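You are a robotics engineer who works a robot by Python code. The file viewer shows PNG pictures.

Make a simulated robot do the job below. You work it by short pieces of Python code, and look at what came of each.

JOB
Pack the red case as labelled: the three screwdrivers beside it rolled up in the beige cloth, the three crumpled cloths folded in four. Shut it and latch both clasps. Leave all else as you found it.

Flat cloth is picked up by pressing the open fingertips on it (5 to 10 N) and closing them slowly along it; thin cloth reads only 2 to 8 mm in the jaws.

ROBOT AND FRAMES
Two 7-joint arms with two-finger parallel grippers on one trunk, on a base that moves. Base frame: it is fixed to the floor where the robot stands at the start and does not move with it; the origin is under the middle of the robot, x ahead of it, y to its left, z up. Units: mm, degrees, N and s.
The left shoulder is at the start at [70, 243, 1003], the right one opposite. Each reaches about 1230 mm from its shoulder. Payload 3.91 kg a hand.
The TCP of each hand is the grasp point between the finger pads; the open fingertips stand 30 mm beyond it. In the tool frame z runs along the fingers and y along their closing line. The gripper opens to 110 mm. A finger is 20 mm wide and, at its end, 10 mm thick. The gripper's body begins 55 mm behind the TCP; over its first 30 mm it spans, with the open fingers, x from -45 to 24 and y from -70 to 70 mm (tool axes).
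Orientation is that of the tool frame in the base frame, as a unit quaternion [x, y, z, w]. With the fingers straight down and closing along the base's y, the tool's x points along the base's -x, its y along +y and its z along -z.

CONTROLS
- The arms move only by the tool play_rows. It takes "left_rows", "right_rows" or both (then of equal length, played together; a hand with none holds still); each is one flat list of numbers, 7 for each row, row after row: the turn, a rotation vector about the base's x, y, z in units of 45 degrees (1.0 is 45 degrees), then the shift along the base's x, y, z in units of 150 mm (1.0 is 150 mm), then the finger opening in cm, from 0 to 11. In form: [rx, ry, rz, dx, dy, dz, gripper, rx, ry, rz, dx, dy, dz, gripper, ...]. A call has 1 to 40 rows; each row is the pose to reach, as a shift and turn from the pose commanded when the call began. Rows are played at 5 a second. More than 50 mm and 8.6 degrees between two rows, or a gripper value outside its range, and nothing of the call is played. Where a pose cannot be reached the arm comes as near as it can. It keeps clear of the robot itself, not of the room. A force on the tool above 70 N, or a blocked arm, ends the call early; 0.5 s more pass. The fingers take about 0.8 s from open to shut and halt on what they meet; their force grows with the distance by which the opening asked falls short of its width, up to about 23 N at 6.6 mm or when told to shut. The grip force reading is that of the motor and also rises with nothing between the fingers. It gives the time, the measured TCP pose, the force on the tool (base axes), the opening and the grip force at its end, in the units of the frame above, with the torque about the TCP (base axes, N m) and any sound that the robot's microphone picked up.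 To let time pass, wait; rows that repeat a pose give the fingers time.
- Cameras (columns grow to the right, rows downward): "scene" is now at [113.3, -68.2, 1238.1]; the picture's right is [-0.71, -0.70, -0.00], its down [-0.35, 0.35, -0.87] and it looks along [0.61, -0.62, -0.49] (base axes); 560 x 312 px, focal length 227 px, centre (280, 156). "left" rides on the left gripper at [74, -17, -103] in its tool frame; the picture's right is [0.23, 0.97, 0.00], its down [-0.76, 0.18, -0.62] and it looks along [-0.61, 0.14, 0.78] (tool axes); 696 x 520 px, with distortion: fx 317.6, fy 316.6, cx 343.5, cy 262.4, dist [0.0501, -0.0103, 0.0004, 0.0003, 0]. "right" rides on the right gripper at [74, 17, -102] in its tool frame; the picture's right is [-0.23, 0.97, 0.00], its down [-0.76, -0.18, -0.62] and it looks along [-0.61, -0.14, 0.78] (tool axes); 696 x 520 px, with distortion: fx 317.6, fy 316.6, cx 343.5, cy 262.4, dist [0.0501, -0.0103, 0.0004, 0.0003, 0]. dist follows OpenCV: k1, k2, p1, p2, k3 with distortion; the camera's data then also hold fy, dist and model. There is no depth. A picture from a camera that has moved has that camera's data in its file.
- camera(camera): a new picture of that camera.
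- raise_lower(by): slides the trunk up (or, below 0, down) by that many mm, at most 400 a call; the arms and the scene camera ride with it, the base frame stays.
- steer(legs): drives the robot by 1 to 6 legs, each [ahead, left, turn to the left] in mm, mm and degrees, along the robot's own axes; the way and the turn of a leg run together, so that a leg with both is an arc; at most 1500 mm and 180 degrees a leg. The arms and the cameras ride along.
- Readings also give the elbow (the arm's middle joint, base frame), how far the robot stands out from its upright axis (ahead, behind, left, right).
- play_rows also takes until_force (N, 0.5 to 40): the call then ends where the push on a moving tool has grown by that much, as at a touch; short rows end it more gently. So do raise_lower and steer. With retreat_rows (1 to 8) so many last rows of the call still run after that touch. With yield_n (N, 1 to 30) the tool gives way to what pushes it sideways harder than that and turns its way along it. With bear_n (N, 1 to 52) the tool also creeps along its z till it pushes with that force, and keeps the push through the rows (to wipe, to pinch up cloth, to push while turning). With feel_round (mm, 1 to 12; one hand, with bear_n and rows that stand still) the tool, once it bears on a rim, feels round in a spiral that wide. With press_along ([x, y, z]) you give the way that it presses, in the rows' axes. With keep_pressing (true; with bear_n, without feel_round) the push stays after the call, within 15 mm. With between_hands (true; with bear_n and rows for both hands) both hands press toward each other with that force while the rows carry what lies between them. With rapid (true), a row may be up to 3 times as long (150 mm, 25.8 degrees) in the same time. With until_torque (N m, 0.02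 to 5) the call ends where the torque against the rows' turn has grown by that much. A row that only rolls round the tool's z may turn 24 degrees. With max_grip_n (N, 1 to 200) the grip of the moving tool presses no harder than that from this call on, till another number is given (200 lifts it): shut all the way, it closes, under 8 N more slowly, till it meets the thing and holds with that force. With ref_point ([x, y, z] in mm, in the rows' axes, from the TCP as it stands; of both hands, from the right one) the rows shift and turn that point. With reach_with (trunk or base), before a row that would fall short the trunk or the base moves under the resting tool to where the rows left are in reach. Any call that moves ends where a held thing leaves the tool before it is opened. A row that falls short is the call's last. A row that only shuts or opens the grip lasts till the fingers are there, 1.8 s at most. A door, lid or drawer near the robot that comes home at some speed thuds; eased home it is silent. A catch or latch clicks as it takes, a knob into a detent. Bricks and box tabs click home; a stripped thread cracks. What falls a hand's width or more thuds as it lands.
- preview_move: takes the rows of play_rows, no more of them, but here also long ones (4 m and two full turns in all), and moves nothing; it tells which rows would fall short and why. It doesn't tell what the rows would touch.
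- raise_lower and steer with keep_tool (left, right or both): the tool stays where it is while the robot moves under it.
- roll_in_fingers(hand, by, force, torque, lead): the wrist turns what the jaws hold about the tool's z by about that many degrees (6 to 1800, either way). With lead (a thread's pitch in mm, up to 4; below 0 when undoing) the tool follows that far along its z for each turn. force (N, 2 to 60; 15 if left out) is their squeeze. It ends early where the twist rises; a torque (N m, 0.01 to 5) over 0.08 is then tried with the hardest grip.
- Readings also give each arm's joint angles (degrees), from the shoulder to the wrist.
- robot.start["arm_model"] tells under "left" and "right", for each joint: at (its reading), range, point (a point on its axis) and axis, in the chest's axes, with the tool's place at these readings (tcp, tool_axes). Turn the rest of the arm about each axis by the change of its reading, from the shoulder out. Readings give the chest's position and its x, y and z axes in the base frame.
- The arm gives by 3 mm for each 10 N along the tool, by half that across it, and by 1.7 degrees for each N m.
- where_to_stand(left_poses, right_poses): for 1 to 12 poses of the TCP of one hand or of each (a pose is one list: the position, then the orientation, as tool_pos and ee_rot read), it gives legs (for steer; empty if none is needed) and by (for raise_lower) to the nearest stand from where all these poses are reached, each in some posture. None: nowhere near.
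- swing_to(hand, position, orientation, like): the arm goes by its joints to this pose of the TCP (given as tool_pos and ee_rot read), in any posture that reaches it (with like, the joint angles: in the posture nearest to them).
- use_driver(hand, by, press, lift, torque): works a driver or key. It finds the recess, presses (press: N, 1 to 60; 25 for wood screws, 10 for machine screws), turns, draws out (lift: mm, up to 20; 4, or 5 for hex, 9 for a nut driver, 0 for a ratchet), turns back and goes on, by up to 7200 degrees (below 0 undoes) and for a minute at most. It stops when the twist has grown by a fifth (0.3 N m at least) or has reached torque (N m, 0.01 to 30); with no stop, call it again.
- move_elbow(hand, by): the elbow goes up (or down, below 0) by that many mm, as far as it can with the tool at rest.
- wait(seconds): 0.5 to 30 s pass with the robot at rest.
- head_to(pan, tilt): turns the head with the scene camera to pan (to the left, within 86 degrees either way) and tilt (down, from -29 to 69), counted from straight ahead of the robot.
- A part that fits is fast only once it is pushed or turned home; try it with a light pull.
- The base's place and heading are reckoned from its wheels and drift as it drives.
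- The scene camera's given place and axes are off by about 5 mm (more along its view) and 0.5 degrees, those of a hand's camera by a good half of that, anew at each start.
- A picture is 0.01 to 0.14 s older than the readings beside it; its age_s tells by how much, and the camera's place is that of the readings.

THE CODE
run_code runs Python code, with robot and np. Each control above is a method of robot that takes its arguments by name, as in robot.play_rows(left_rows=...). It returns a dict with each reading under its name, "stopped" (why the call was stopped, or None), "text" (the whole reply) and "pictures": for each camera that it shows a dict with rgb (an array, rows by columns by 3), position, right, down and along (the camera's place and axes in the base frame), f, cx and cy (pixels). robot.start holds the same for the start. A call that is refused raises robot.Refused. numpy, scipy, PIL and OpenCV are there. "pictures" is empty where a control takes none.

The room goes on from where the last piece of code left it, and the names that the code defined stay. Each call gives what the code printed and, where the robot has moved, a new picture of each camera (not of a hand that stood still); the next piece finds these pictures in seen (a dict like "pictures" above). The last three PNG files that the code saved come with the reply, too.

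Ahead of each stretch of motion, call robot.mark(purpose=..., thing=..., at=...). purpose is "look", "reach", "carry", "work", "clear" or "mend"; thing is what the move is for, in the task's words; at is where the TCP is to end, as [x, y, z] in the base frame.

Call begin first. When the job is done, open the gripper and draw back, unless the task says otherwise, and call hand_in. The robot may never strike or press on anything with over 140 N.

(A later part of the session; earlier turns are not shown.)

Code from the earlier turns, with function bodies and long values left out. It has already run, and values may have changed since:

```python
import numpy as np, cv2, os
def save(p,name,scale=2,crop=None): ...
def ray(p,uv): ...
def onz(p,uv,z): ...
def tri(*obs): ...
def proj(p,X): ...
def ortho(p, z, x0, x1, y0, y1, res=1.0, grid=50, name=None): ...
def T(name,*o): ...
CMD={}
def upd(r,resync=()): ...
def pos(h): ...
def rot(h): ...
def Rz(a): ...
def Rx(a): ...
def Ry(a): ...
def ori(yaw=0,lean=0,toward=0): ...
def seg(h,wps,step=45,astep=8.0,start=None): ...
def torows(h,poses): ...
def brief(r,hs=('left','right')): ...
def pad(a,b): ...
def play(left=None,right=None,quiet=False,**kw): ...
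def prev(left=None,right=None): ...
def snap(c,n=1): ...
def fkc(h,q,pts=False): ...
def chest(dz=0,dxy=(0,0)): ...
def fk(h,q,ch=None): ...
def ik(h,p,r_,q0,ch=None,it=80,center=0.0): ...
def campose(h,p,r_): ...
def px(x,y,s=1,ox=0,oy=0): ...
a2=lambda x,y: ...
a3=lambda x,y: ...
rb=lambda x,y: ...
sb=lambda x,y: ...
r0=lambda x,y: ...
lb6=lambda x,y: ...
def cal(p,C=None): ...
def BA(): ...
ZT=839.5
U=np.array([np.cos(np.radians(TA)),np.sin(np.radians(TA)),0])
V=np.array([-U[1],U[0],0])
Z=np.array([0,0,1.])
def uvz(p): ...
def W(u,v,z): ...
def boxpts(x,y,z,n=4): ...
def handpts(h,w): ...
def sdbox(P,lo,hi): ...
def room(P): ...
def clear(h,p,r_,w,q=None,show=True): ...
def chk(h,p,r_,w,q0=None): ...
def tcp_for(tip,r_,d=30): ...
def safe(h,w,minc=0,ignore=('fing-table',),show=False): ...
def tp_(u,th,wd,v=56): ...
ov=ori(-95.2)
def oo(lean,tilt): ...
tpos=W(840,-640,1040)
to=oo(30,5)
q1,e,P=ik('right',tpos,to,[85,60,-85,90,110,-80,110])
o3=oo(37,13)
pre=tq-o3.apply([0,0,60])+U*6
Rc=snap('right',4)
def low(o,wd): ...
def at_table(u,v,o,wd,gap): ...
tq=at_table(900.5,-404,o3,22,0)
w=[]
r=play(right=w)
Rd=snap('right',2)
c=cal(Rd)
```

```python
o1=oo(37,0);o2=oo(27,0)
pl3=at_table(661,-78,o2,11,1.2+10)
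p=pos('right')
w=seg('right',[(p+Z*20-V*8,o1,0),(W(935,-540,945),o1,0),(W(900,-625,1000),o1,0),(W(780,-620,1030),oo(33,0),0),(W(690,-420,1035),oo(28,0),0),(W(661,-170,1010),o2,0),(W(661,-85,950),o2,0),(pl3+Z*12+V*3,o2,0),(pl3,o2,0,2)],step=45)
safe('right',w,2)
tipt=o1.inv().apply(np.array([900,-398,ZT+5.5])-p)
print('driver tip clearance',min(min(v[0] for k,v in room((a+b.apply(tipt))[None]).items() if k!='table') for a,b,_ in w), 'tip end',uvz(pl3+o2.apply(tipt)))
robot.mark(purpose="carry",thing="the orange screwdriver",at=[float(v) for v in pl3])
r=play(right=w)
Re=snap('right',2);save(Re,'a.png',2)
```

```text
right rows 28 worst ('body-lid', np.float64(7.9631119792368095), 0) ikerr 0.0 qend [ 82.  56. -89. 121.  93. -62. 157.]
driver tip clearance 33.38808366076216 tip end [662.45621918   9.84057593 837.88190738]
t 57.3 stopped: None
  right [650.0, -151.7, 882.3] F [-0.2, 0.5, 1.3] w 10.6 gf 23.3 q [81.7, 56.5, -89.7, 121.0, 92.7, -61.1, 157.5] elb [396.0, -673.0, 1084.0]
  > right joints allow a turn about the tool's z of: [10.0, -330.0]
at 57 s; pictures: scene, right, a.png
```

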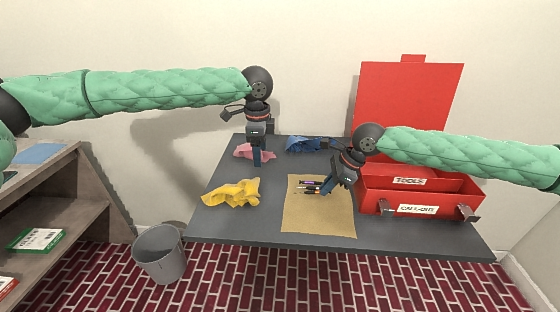

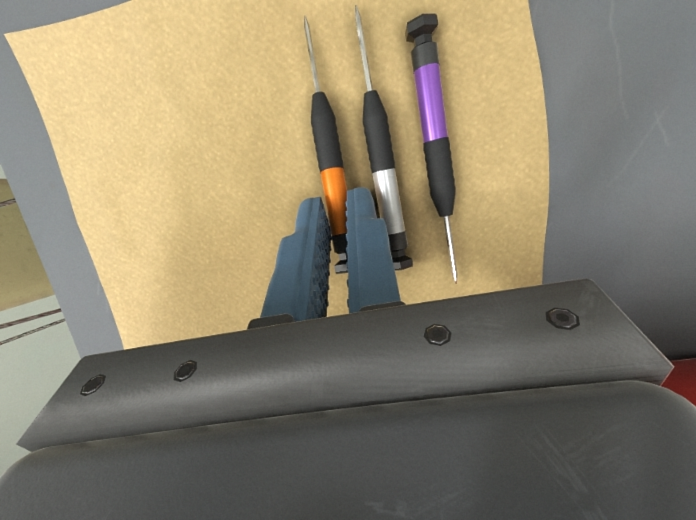

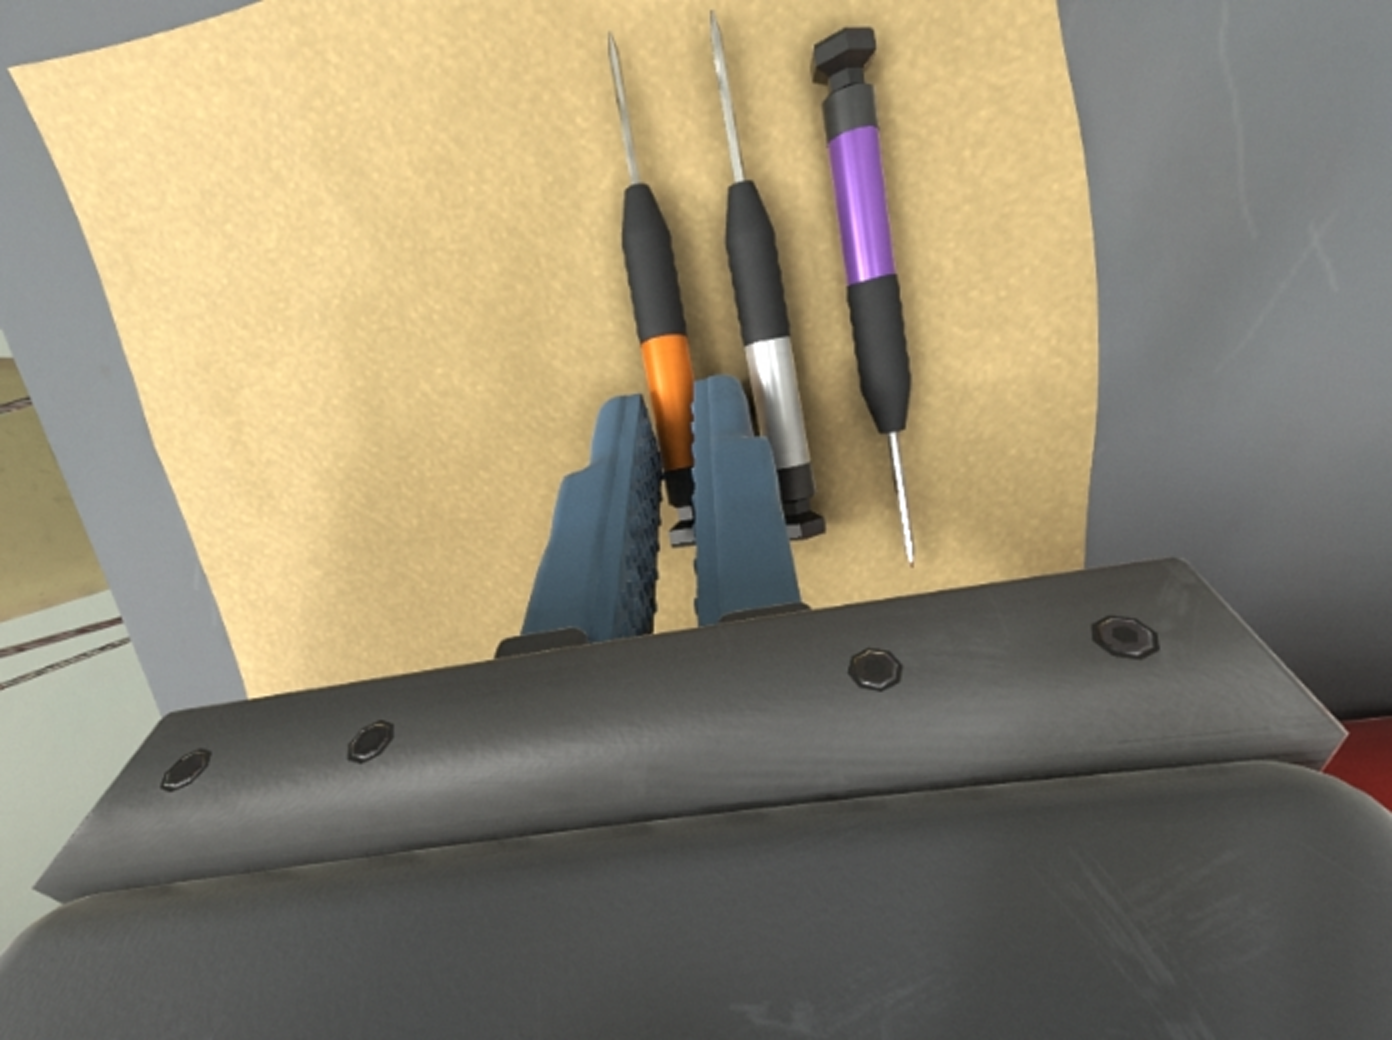

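```python
p=pos('right')
robot.mark(purpose="clear",thing="the orange screwdriver",at=[float(v) for v in p+Z*20])
w=seg('right',[(p-Z*1,None,1.7,1),(p-Z*2,None,1.8,2),(p+Z*12+V*4,oo(22,0),2.0)])
r=play(right=w,quiet=True)
pg=W(686,-60,ZT+1.2+30)
robot.mark(purpose="work",thing="the three screwdrivers",at=[float(v) for v in pg])
w=seg('right',[(pg+Z*28,ov,8.2,4)]);safe('right',w,2)
r=play(right=w)
Rf=snap('right',2)
def orthoUV(p,z,u0,u1,v0,v1,res=0.3,grid=20,name=None):
    q=dict(p);B=np.array([U,V,Z])
    for k in('position','right','down','along'): q[k]=B@np.array(p[k])
    return ortho(q,z,u0,u1,v0,v1,res,grid,name)
orthoUV(cal(Rf),ZT+7,600,800,-190,60,0.25,20,'a.png');
```

```text
right rows 4 worst ('body-case', np.float64(40.976339386302314), 0) ikerr 0.0 qend [ 91.  43. -96. 115.  88. -85. 168.]
t 60.2 stopped: None
  right [678.4, -121.9, 899.2] F [-0.2, 0.1, 0.2] w 82.2 gf 0.0 q [90.6, 42.9, -95.9, 115.1, 87.9, -85.0, 167.8] elb [491.0, -584.0, 1135.0]
  > right joints allow a turn about the tool's z of: [0.0, -340.0]
at 60 s; pictures: scene, right, a.png
```

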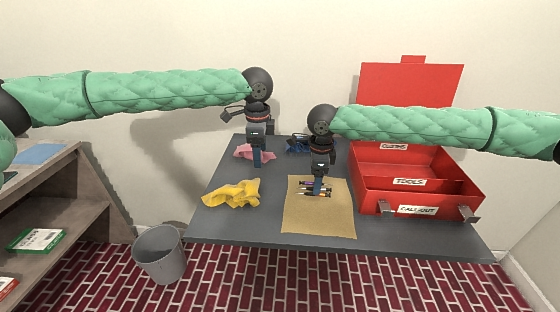

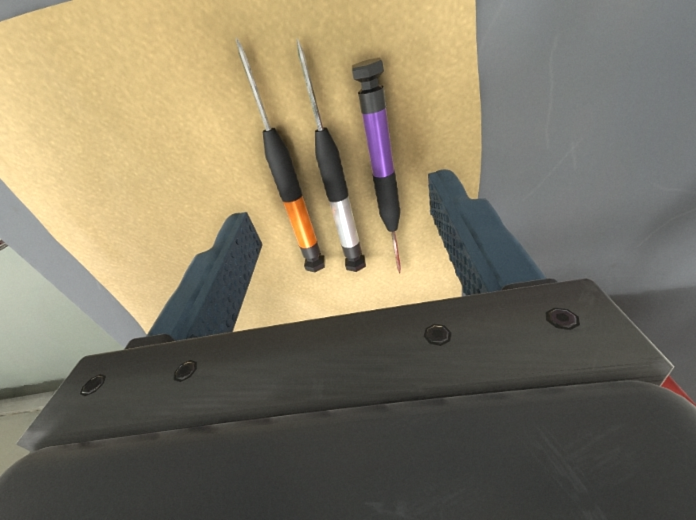

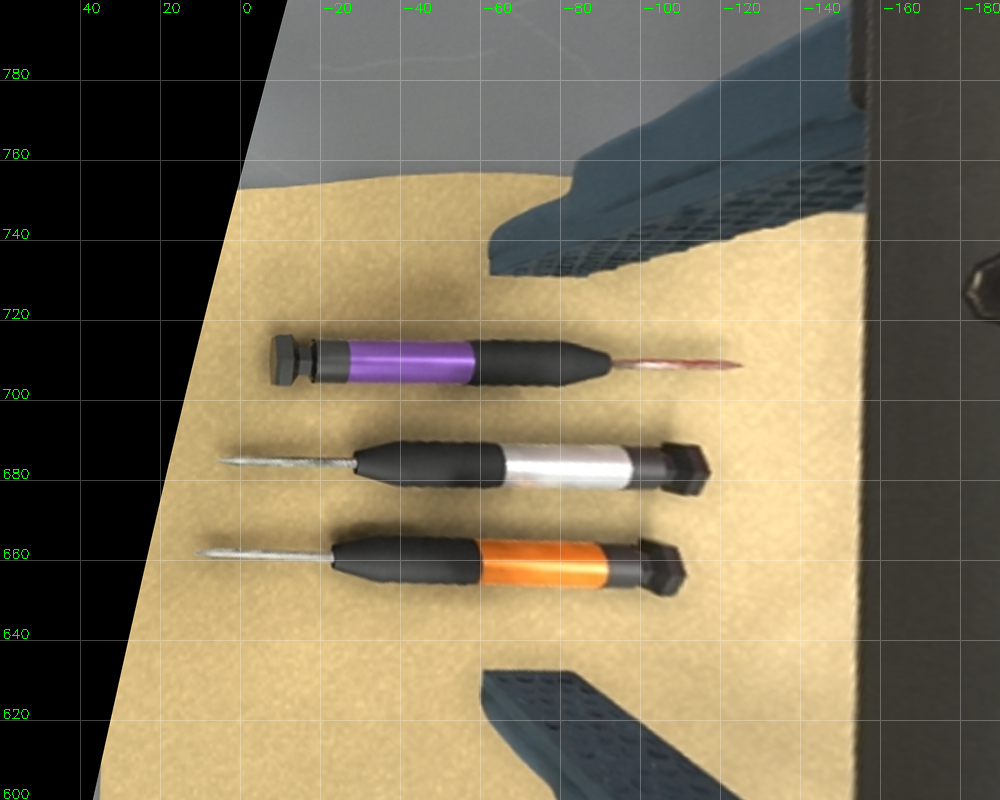

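```python
zc=ZT+1.2+30
w=seg('right',[(W(685,-64,zc+2.5),ov,7.4,3),(W(670,-64,zc+2.5),ov,3.6,7),(None,None,3.6,1),(None,None,4.4,1),(W(670,-64,zc+30),ov,4.4,2)]);safe('right',w,2)
r=play(right=w)
Rg=snap('right',2)
orthoUV(cal(Rg),ZT+7,600,800,-190,60,0.25,20,'a.png');
```

```text
right rows 14 worst ('body-case', np.float64(74.99999999999999), 2) ikerr 0.2 qend [ 91.  44. -96. 118.  88. -85. 169.]
t 63.6 stopped: None
  right [661.2, -124.8, 900.4] F [0.0, -0.1, 0.1] w 44.2 gf 0.0 q [91.4, 43.9, -96.2, 117.6, 88.3, -84.9, 169.1] elb [485.0, -591.0, 1135.0]
  > right joints allow a turn about the tool's z of: [0.0, -340.0]
at 64 s; pictures: scene, right, a.png
```

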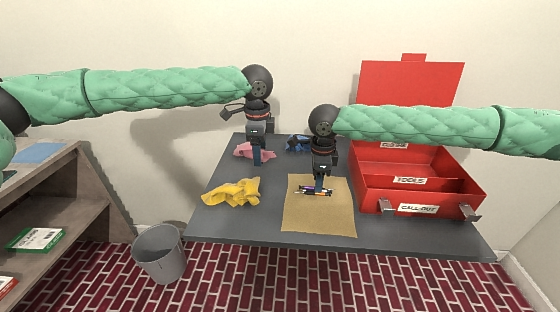

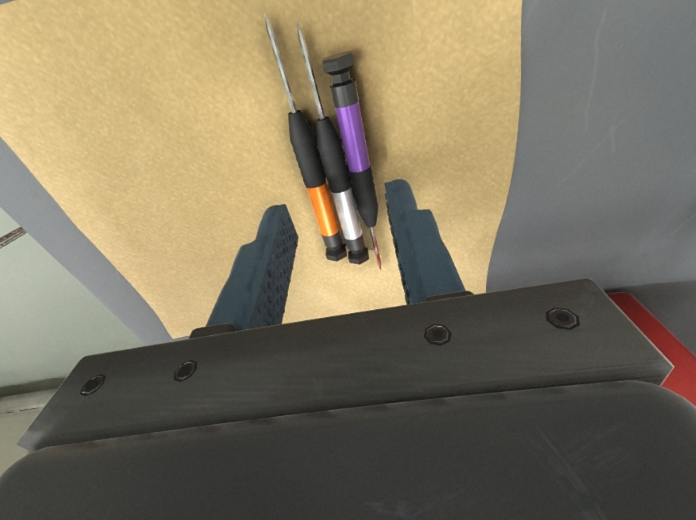

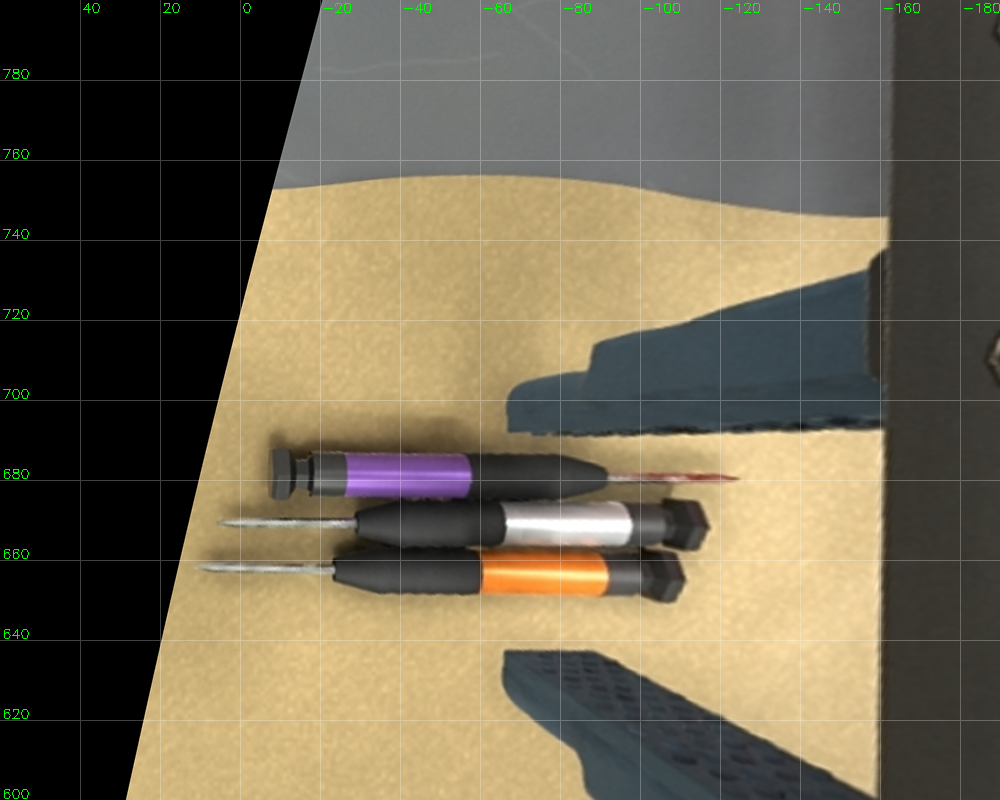

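```python
orr=ori(84.8)
pr_=W(640,-250,1040)
p=pos('right')
wr=seg('right',[(W(665,-90,985),ori(-75),5),(W(650,-200,1035),ori(-20),6),(pr_,ori(30),7),(pr_+V*0,ori(70),8)])
safe('right',wr,5)
pe=W(731,-62,zc)
wl=seg('left',[(None,None,None,7),(W(728,10,960),ov,4.5,5),(pe+Z*30+V*8,ov,3.4,3),(pe+Z*2,ov,3.4,3)])
safe('left',wl,5)
robot.mark(purpose="reach",thing="the beige cloth",at=[float(v) for v in pe])
r=play(left=wl,right=wr)
def pinch(h,w0,n=8,F=7,hold=3,shift=None):
    p,o=CMD[h]
    sh=np.zeros(3) if shift is None else np.array(shift,float)
    w=[(p,o,w0)]*hold+[(p+sh*(i+1)/n,o,w0*(1-(i+1)/n)) for i in range(n)]
    return play(**{h:w},bear_n=F)
r=pinch('left',3.4)
Lh=snap('left',2);save(Lh,'a.png',2);save(snap('right',2),'b.png',2)
```

```text
right rows 23 worst ('fing-case', np.float64(39.00513153044102), 5) ikerr 0.3 qend [ 97.  65. -86. 124.  98. -97. -10.]
left rows 18 worst ('body-case', np.float64(76.99999999999999), 17) ikerr 0.1 qend [ 91.  16. -98.  96.  90. -82. -15.]
t 69.3 stopped: None
  left [721.3, -128.5, 872.3] F [0.2, -0.3, -0.2] w 33.7 gf 0.2 q [90.0, 15.9, -97.4, 96.2, 88.9, -82.3, -14.8] elb [600.0, 356.0, 1126.0]
  right [614.8, -307.3, 1039.6] F [0.0, 0.0, 0.1] w 80.2 gf 0.1 q [97.2, 64.5, -86.4, 123.6, 98.5, -96.6, -10.0] elb [334.0, -715.0, 1166.0]
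  > left joints allow a turn about the tool's z of: [150.0, -190.0]
  > right joints allow a turn about the tool's z of: [180.0, -160.0]
t 73.3 stopped: None
  left [721.4, -128.6, 871.0] F [-0.2, -0.2, 6.8] w 2.0 gf 22.9 q [89.9, 15.8, -97.4, 96.1, 88.6, -82.5, -14.7] elb [600.0, 355.0, 1125.0]
  > left joints allow a turn about the tool's z of: [150.0, -190.0]
at 73 s; pictures: scene, right, left, a.png, b.png
```

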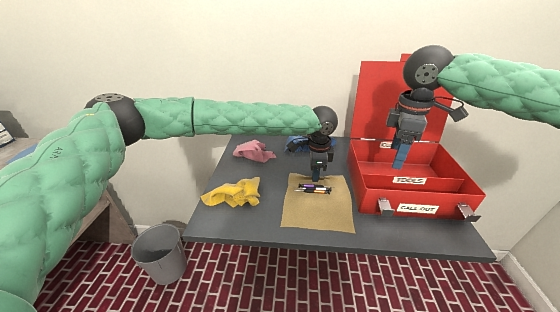

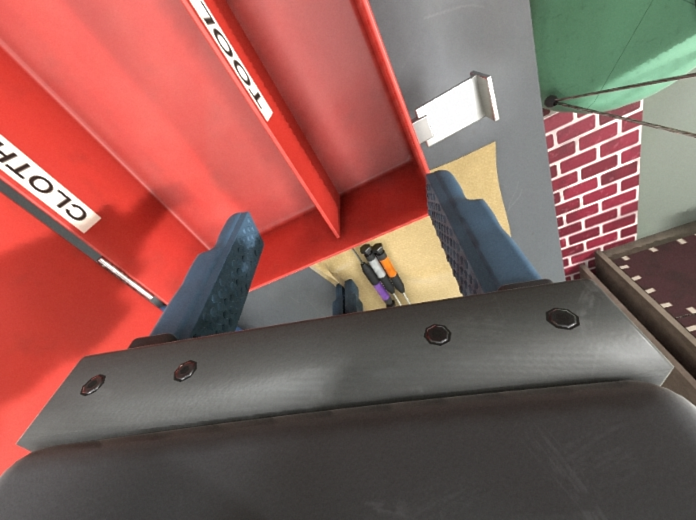

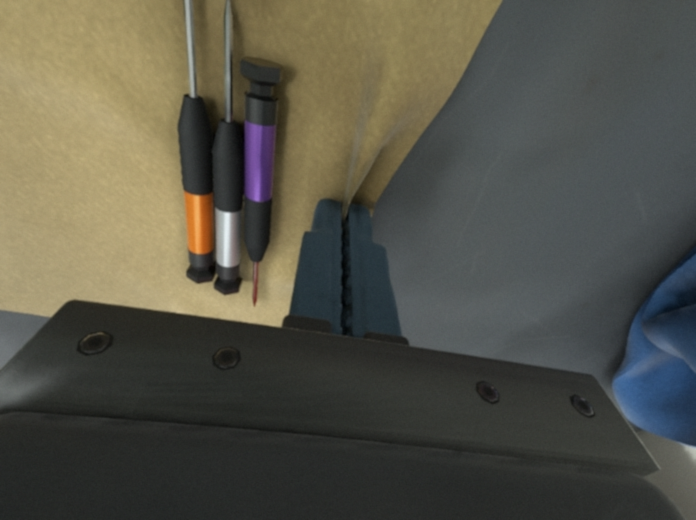

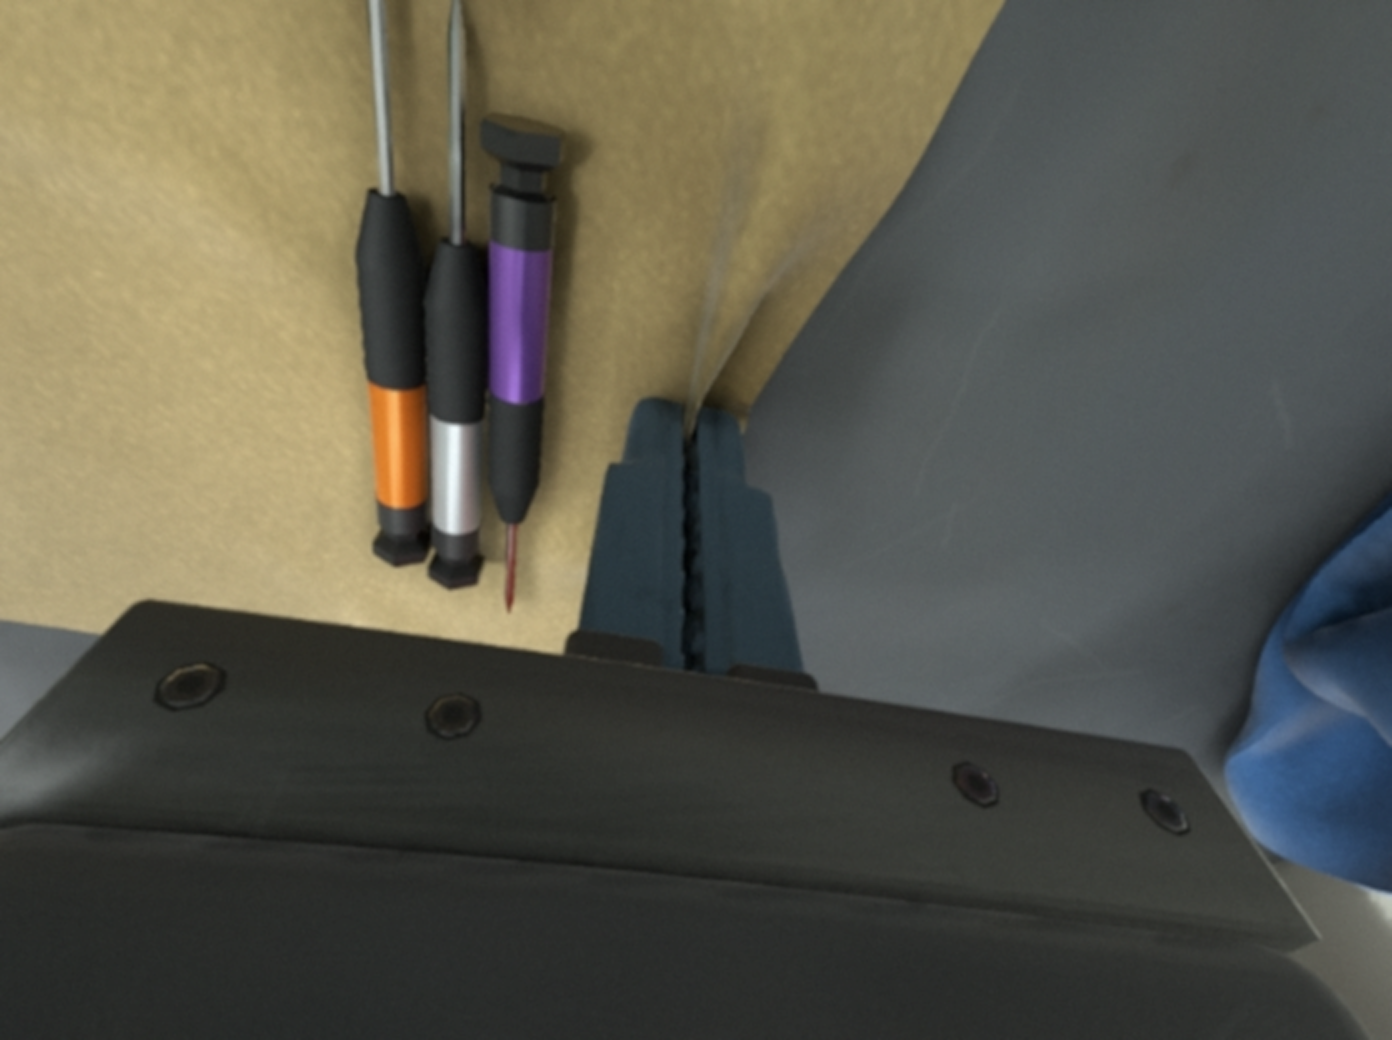

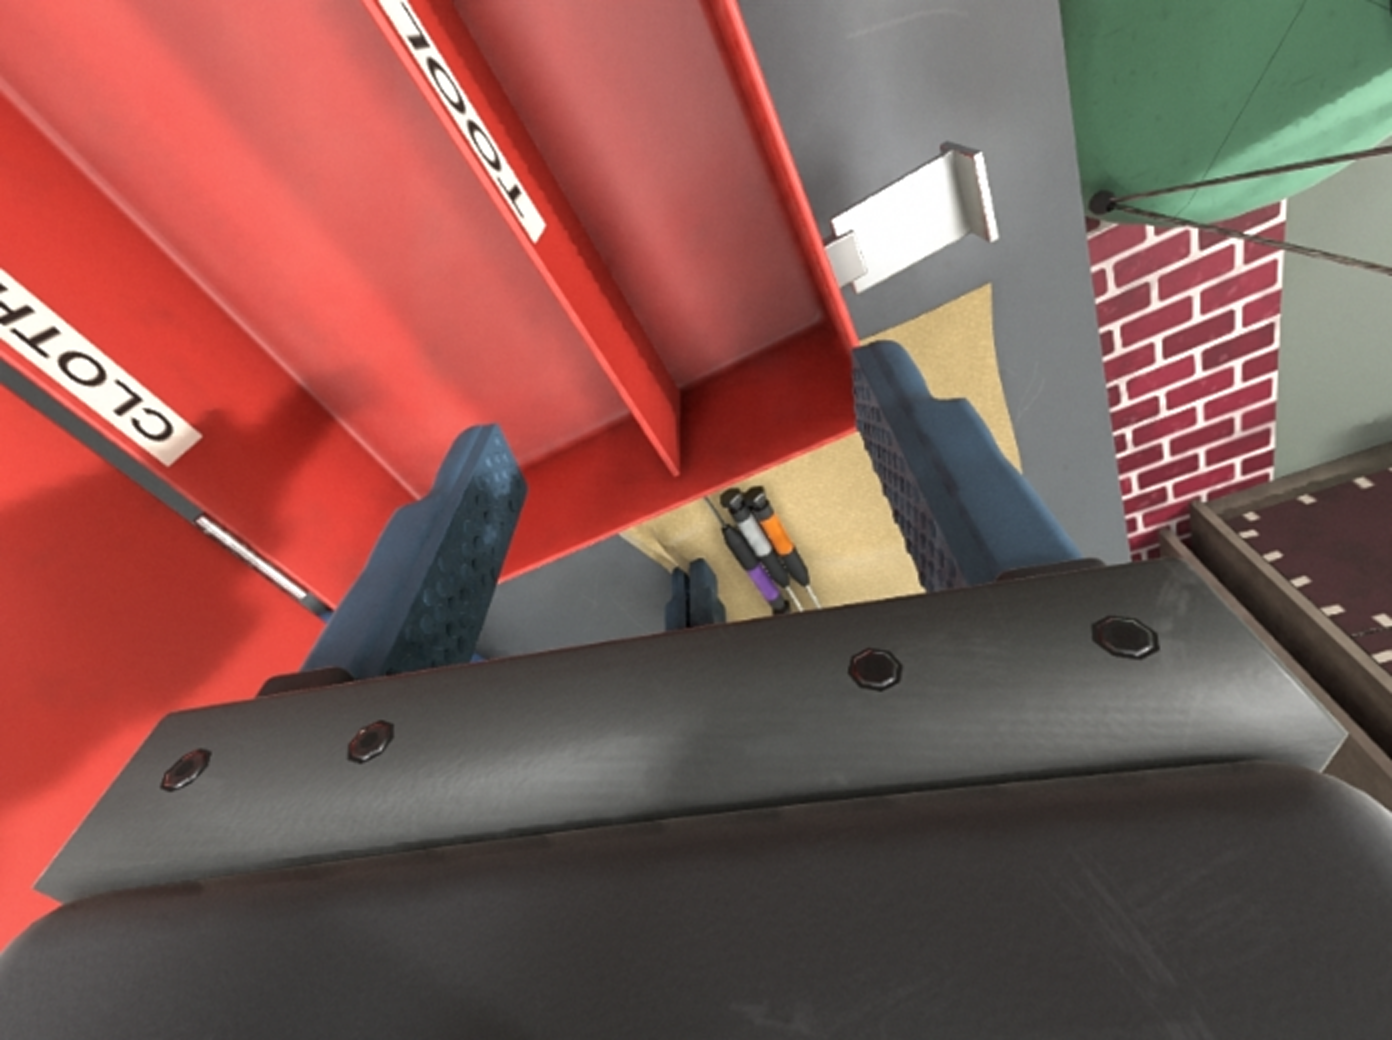

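```python
def ol(a): return ori(-95.2,a,-5.2)   # a>0: hand leans toward the robot
def tipw(u,v,hgt,o,g,n=1): return (tcp_for(W(u,v,ZT+hgt),o),o,g,n)
w=seg('left',[tipw(728,-62,14,ol(6),0),tipw(720,-62,26,ol(14),0),tipw(708,-62,33,ol(28),0),tipw(694,-62,32,ol(42),0),tipw(682,-62,27,ol(55),0)],astep=7)
safe('left',w,2)
robot.mark(purpose="work",thing="the beige cloth",at=[float(v) for v in w[-1][0]])
r=play(left=w)
def views(sc=None):
    global Lx,Rx_,Sx
    Lx=snap('left',2);Rx_=snap('right',2);Sx=snap('scene',4)
    save(Lx,'a.png',2);save(Rx_,'b.png',2);save(Sx,'c.png',8,sc or (250,140,390,250))
views()
```

```text
left rows 10 worst ('body-table', np.float64(29.062330565366437), 9) ikerr 0.0 qend [  95.   15. -112.  123.   30.  -88.   23.]
t 75.8 stopped: None
  left [648.6, -120.9, 881.7] F [-0.5, -0.2, -0.5] w 2.0 gf 22.4 q [94.3, 15.6, -111.3, 122.5, 29.3, -88.1, 22.4] elb [599.0, 355.0, 1159.0]
  > left joints allow a turn about the tool's z of: [150.0, -230.0]
at 76 s; pictures: scene, left, a.png, b.png, c.png
```

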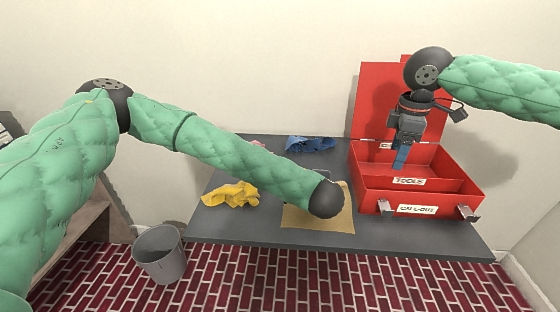

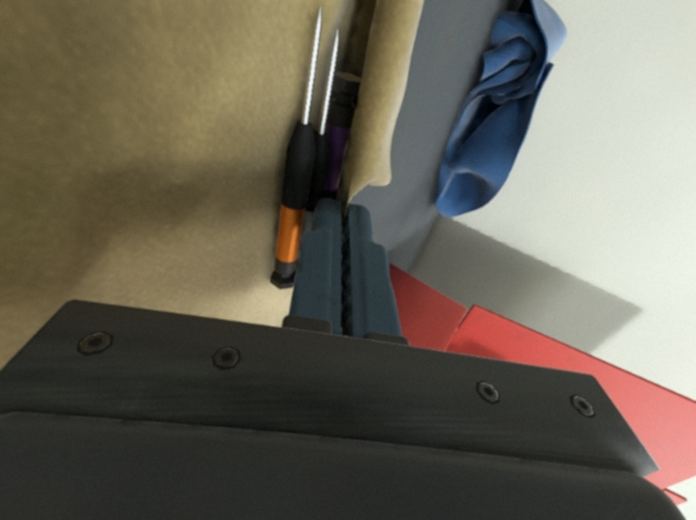

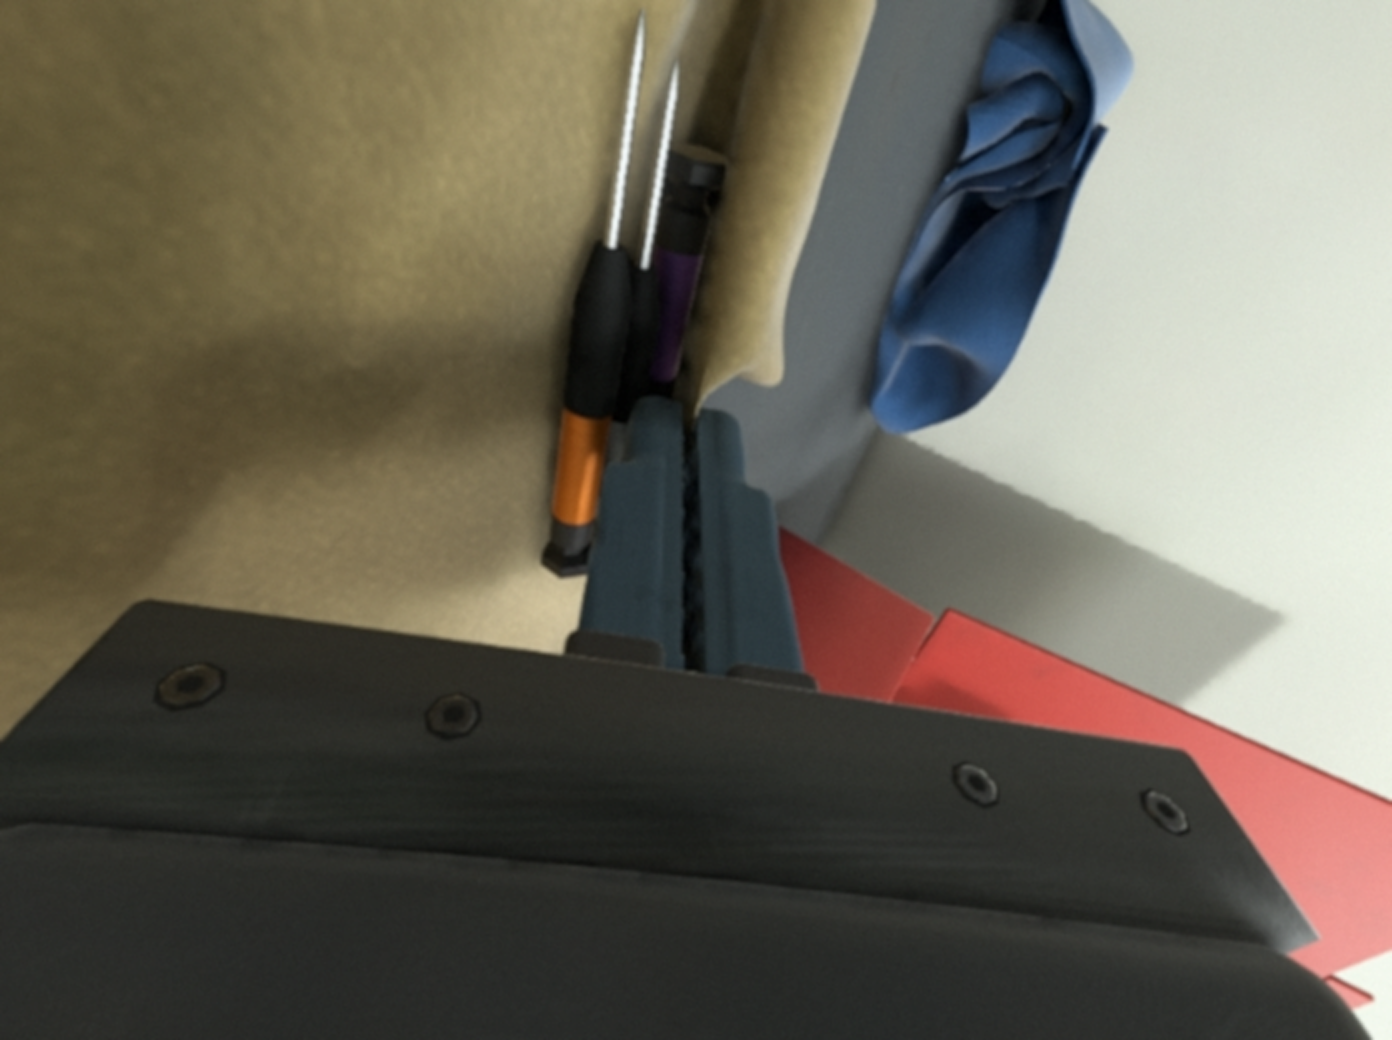

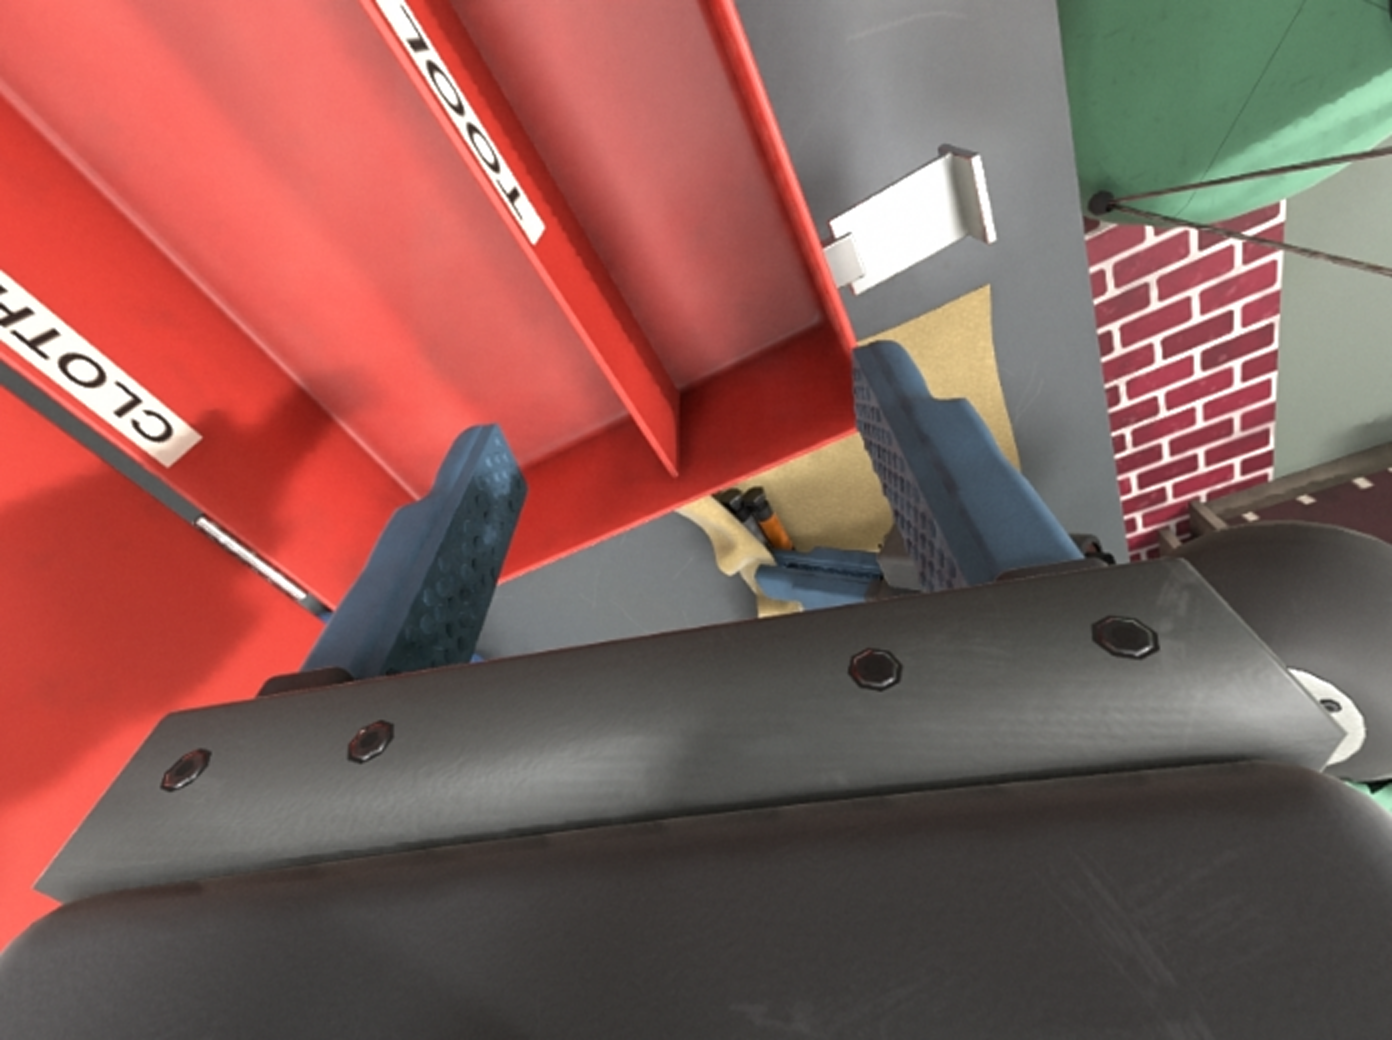

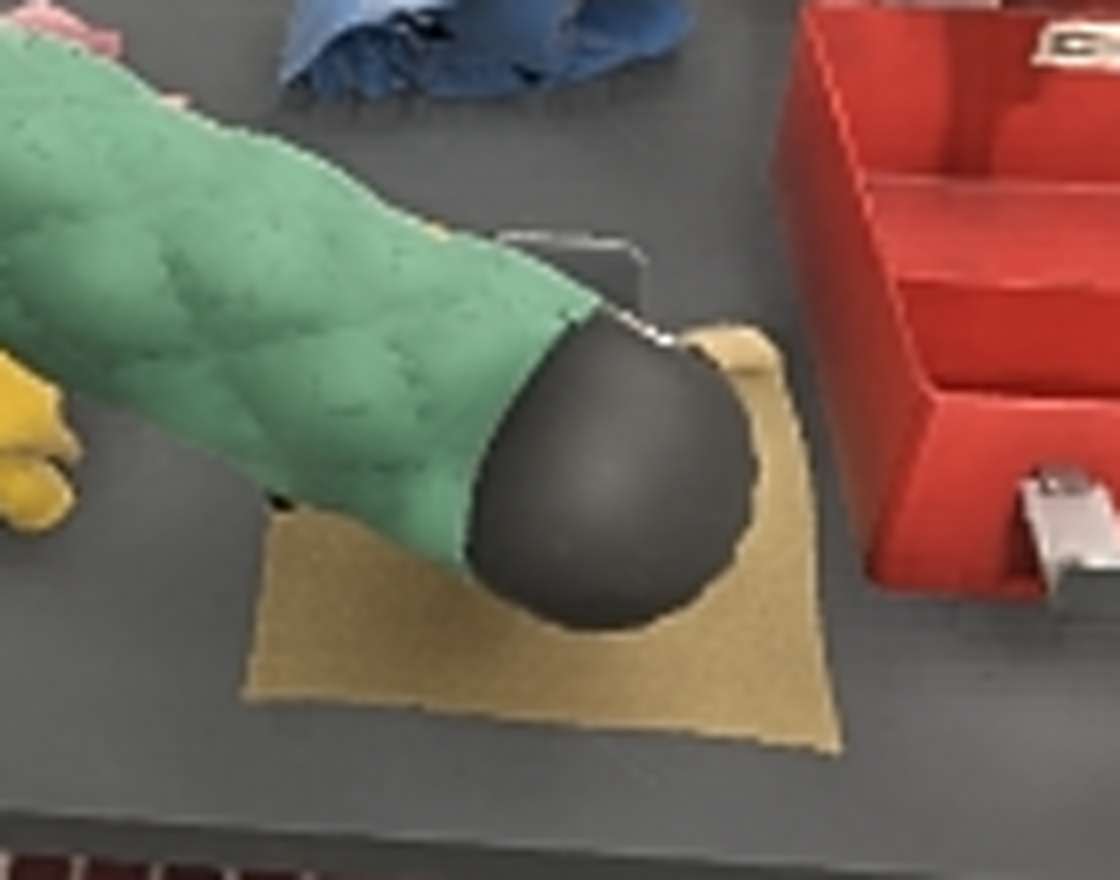

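```python
w=seg('left',[tipw(672,-62,26,ol(58),0),tipw(662,-62,25,ol(60),0),tipw(652,-62,23,ol(62),0)],astep=7)
safe('left',w,2)
r=play(left=w)
views()
```

```text
left rows 3 worst ('body-table', np.float64(12.5770700438419), 2) ikerr 0.0 qend [  94.   13. -114.  126.   21.  -96.   27.]
t 77.5 stopped: None
  left [616.2, -117.8, 873.9] F [-0.6, 0.0, -0.7] w 2.0 gf 23.1 q [93.7, 13.7, -114.6, 126.1, 21.3, -94.9, 27.3] elb [603.0, 338.0, 1150.0]
  > left joints allow a turn about the tool's z of: [140.0, -230.0]
at 78 s; pictures: scene, left, a.png, b.png, c.png
```

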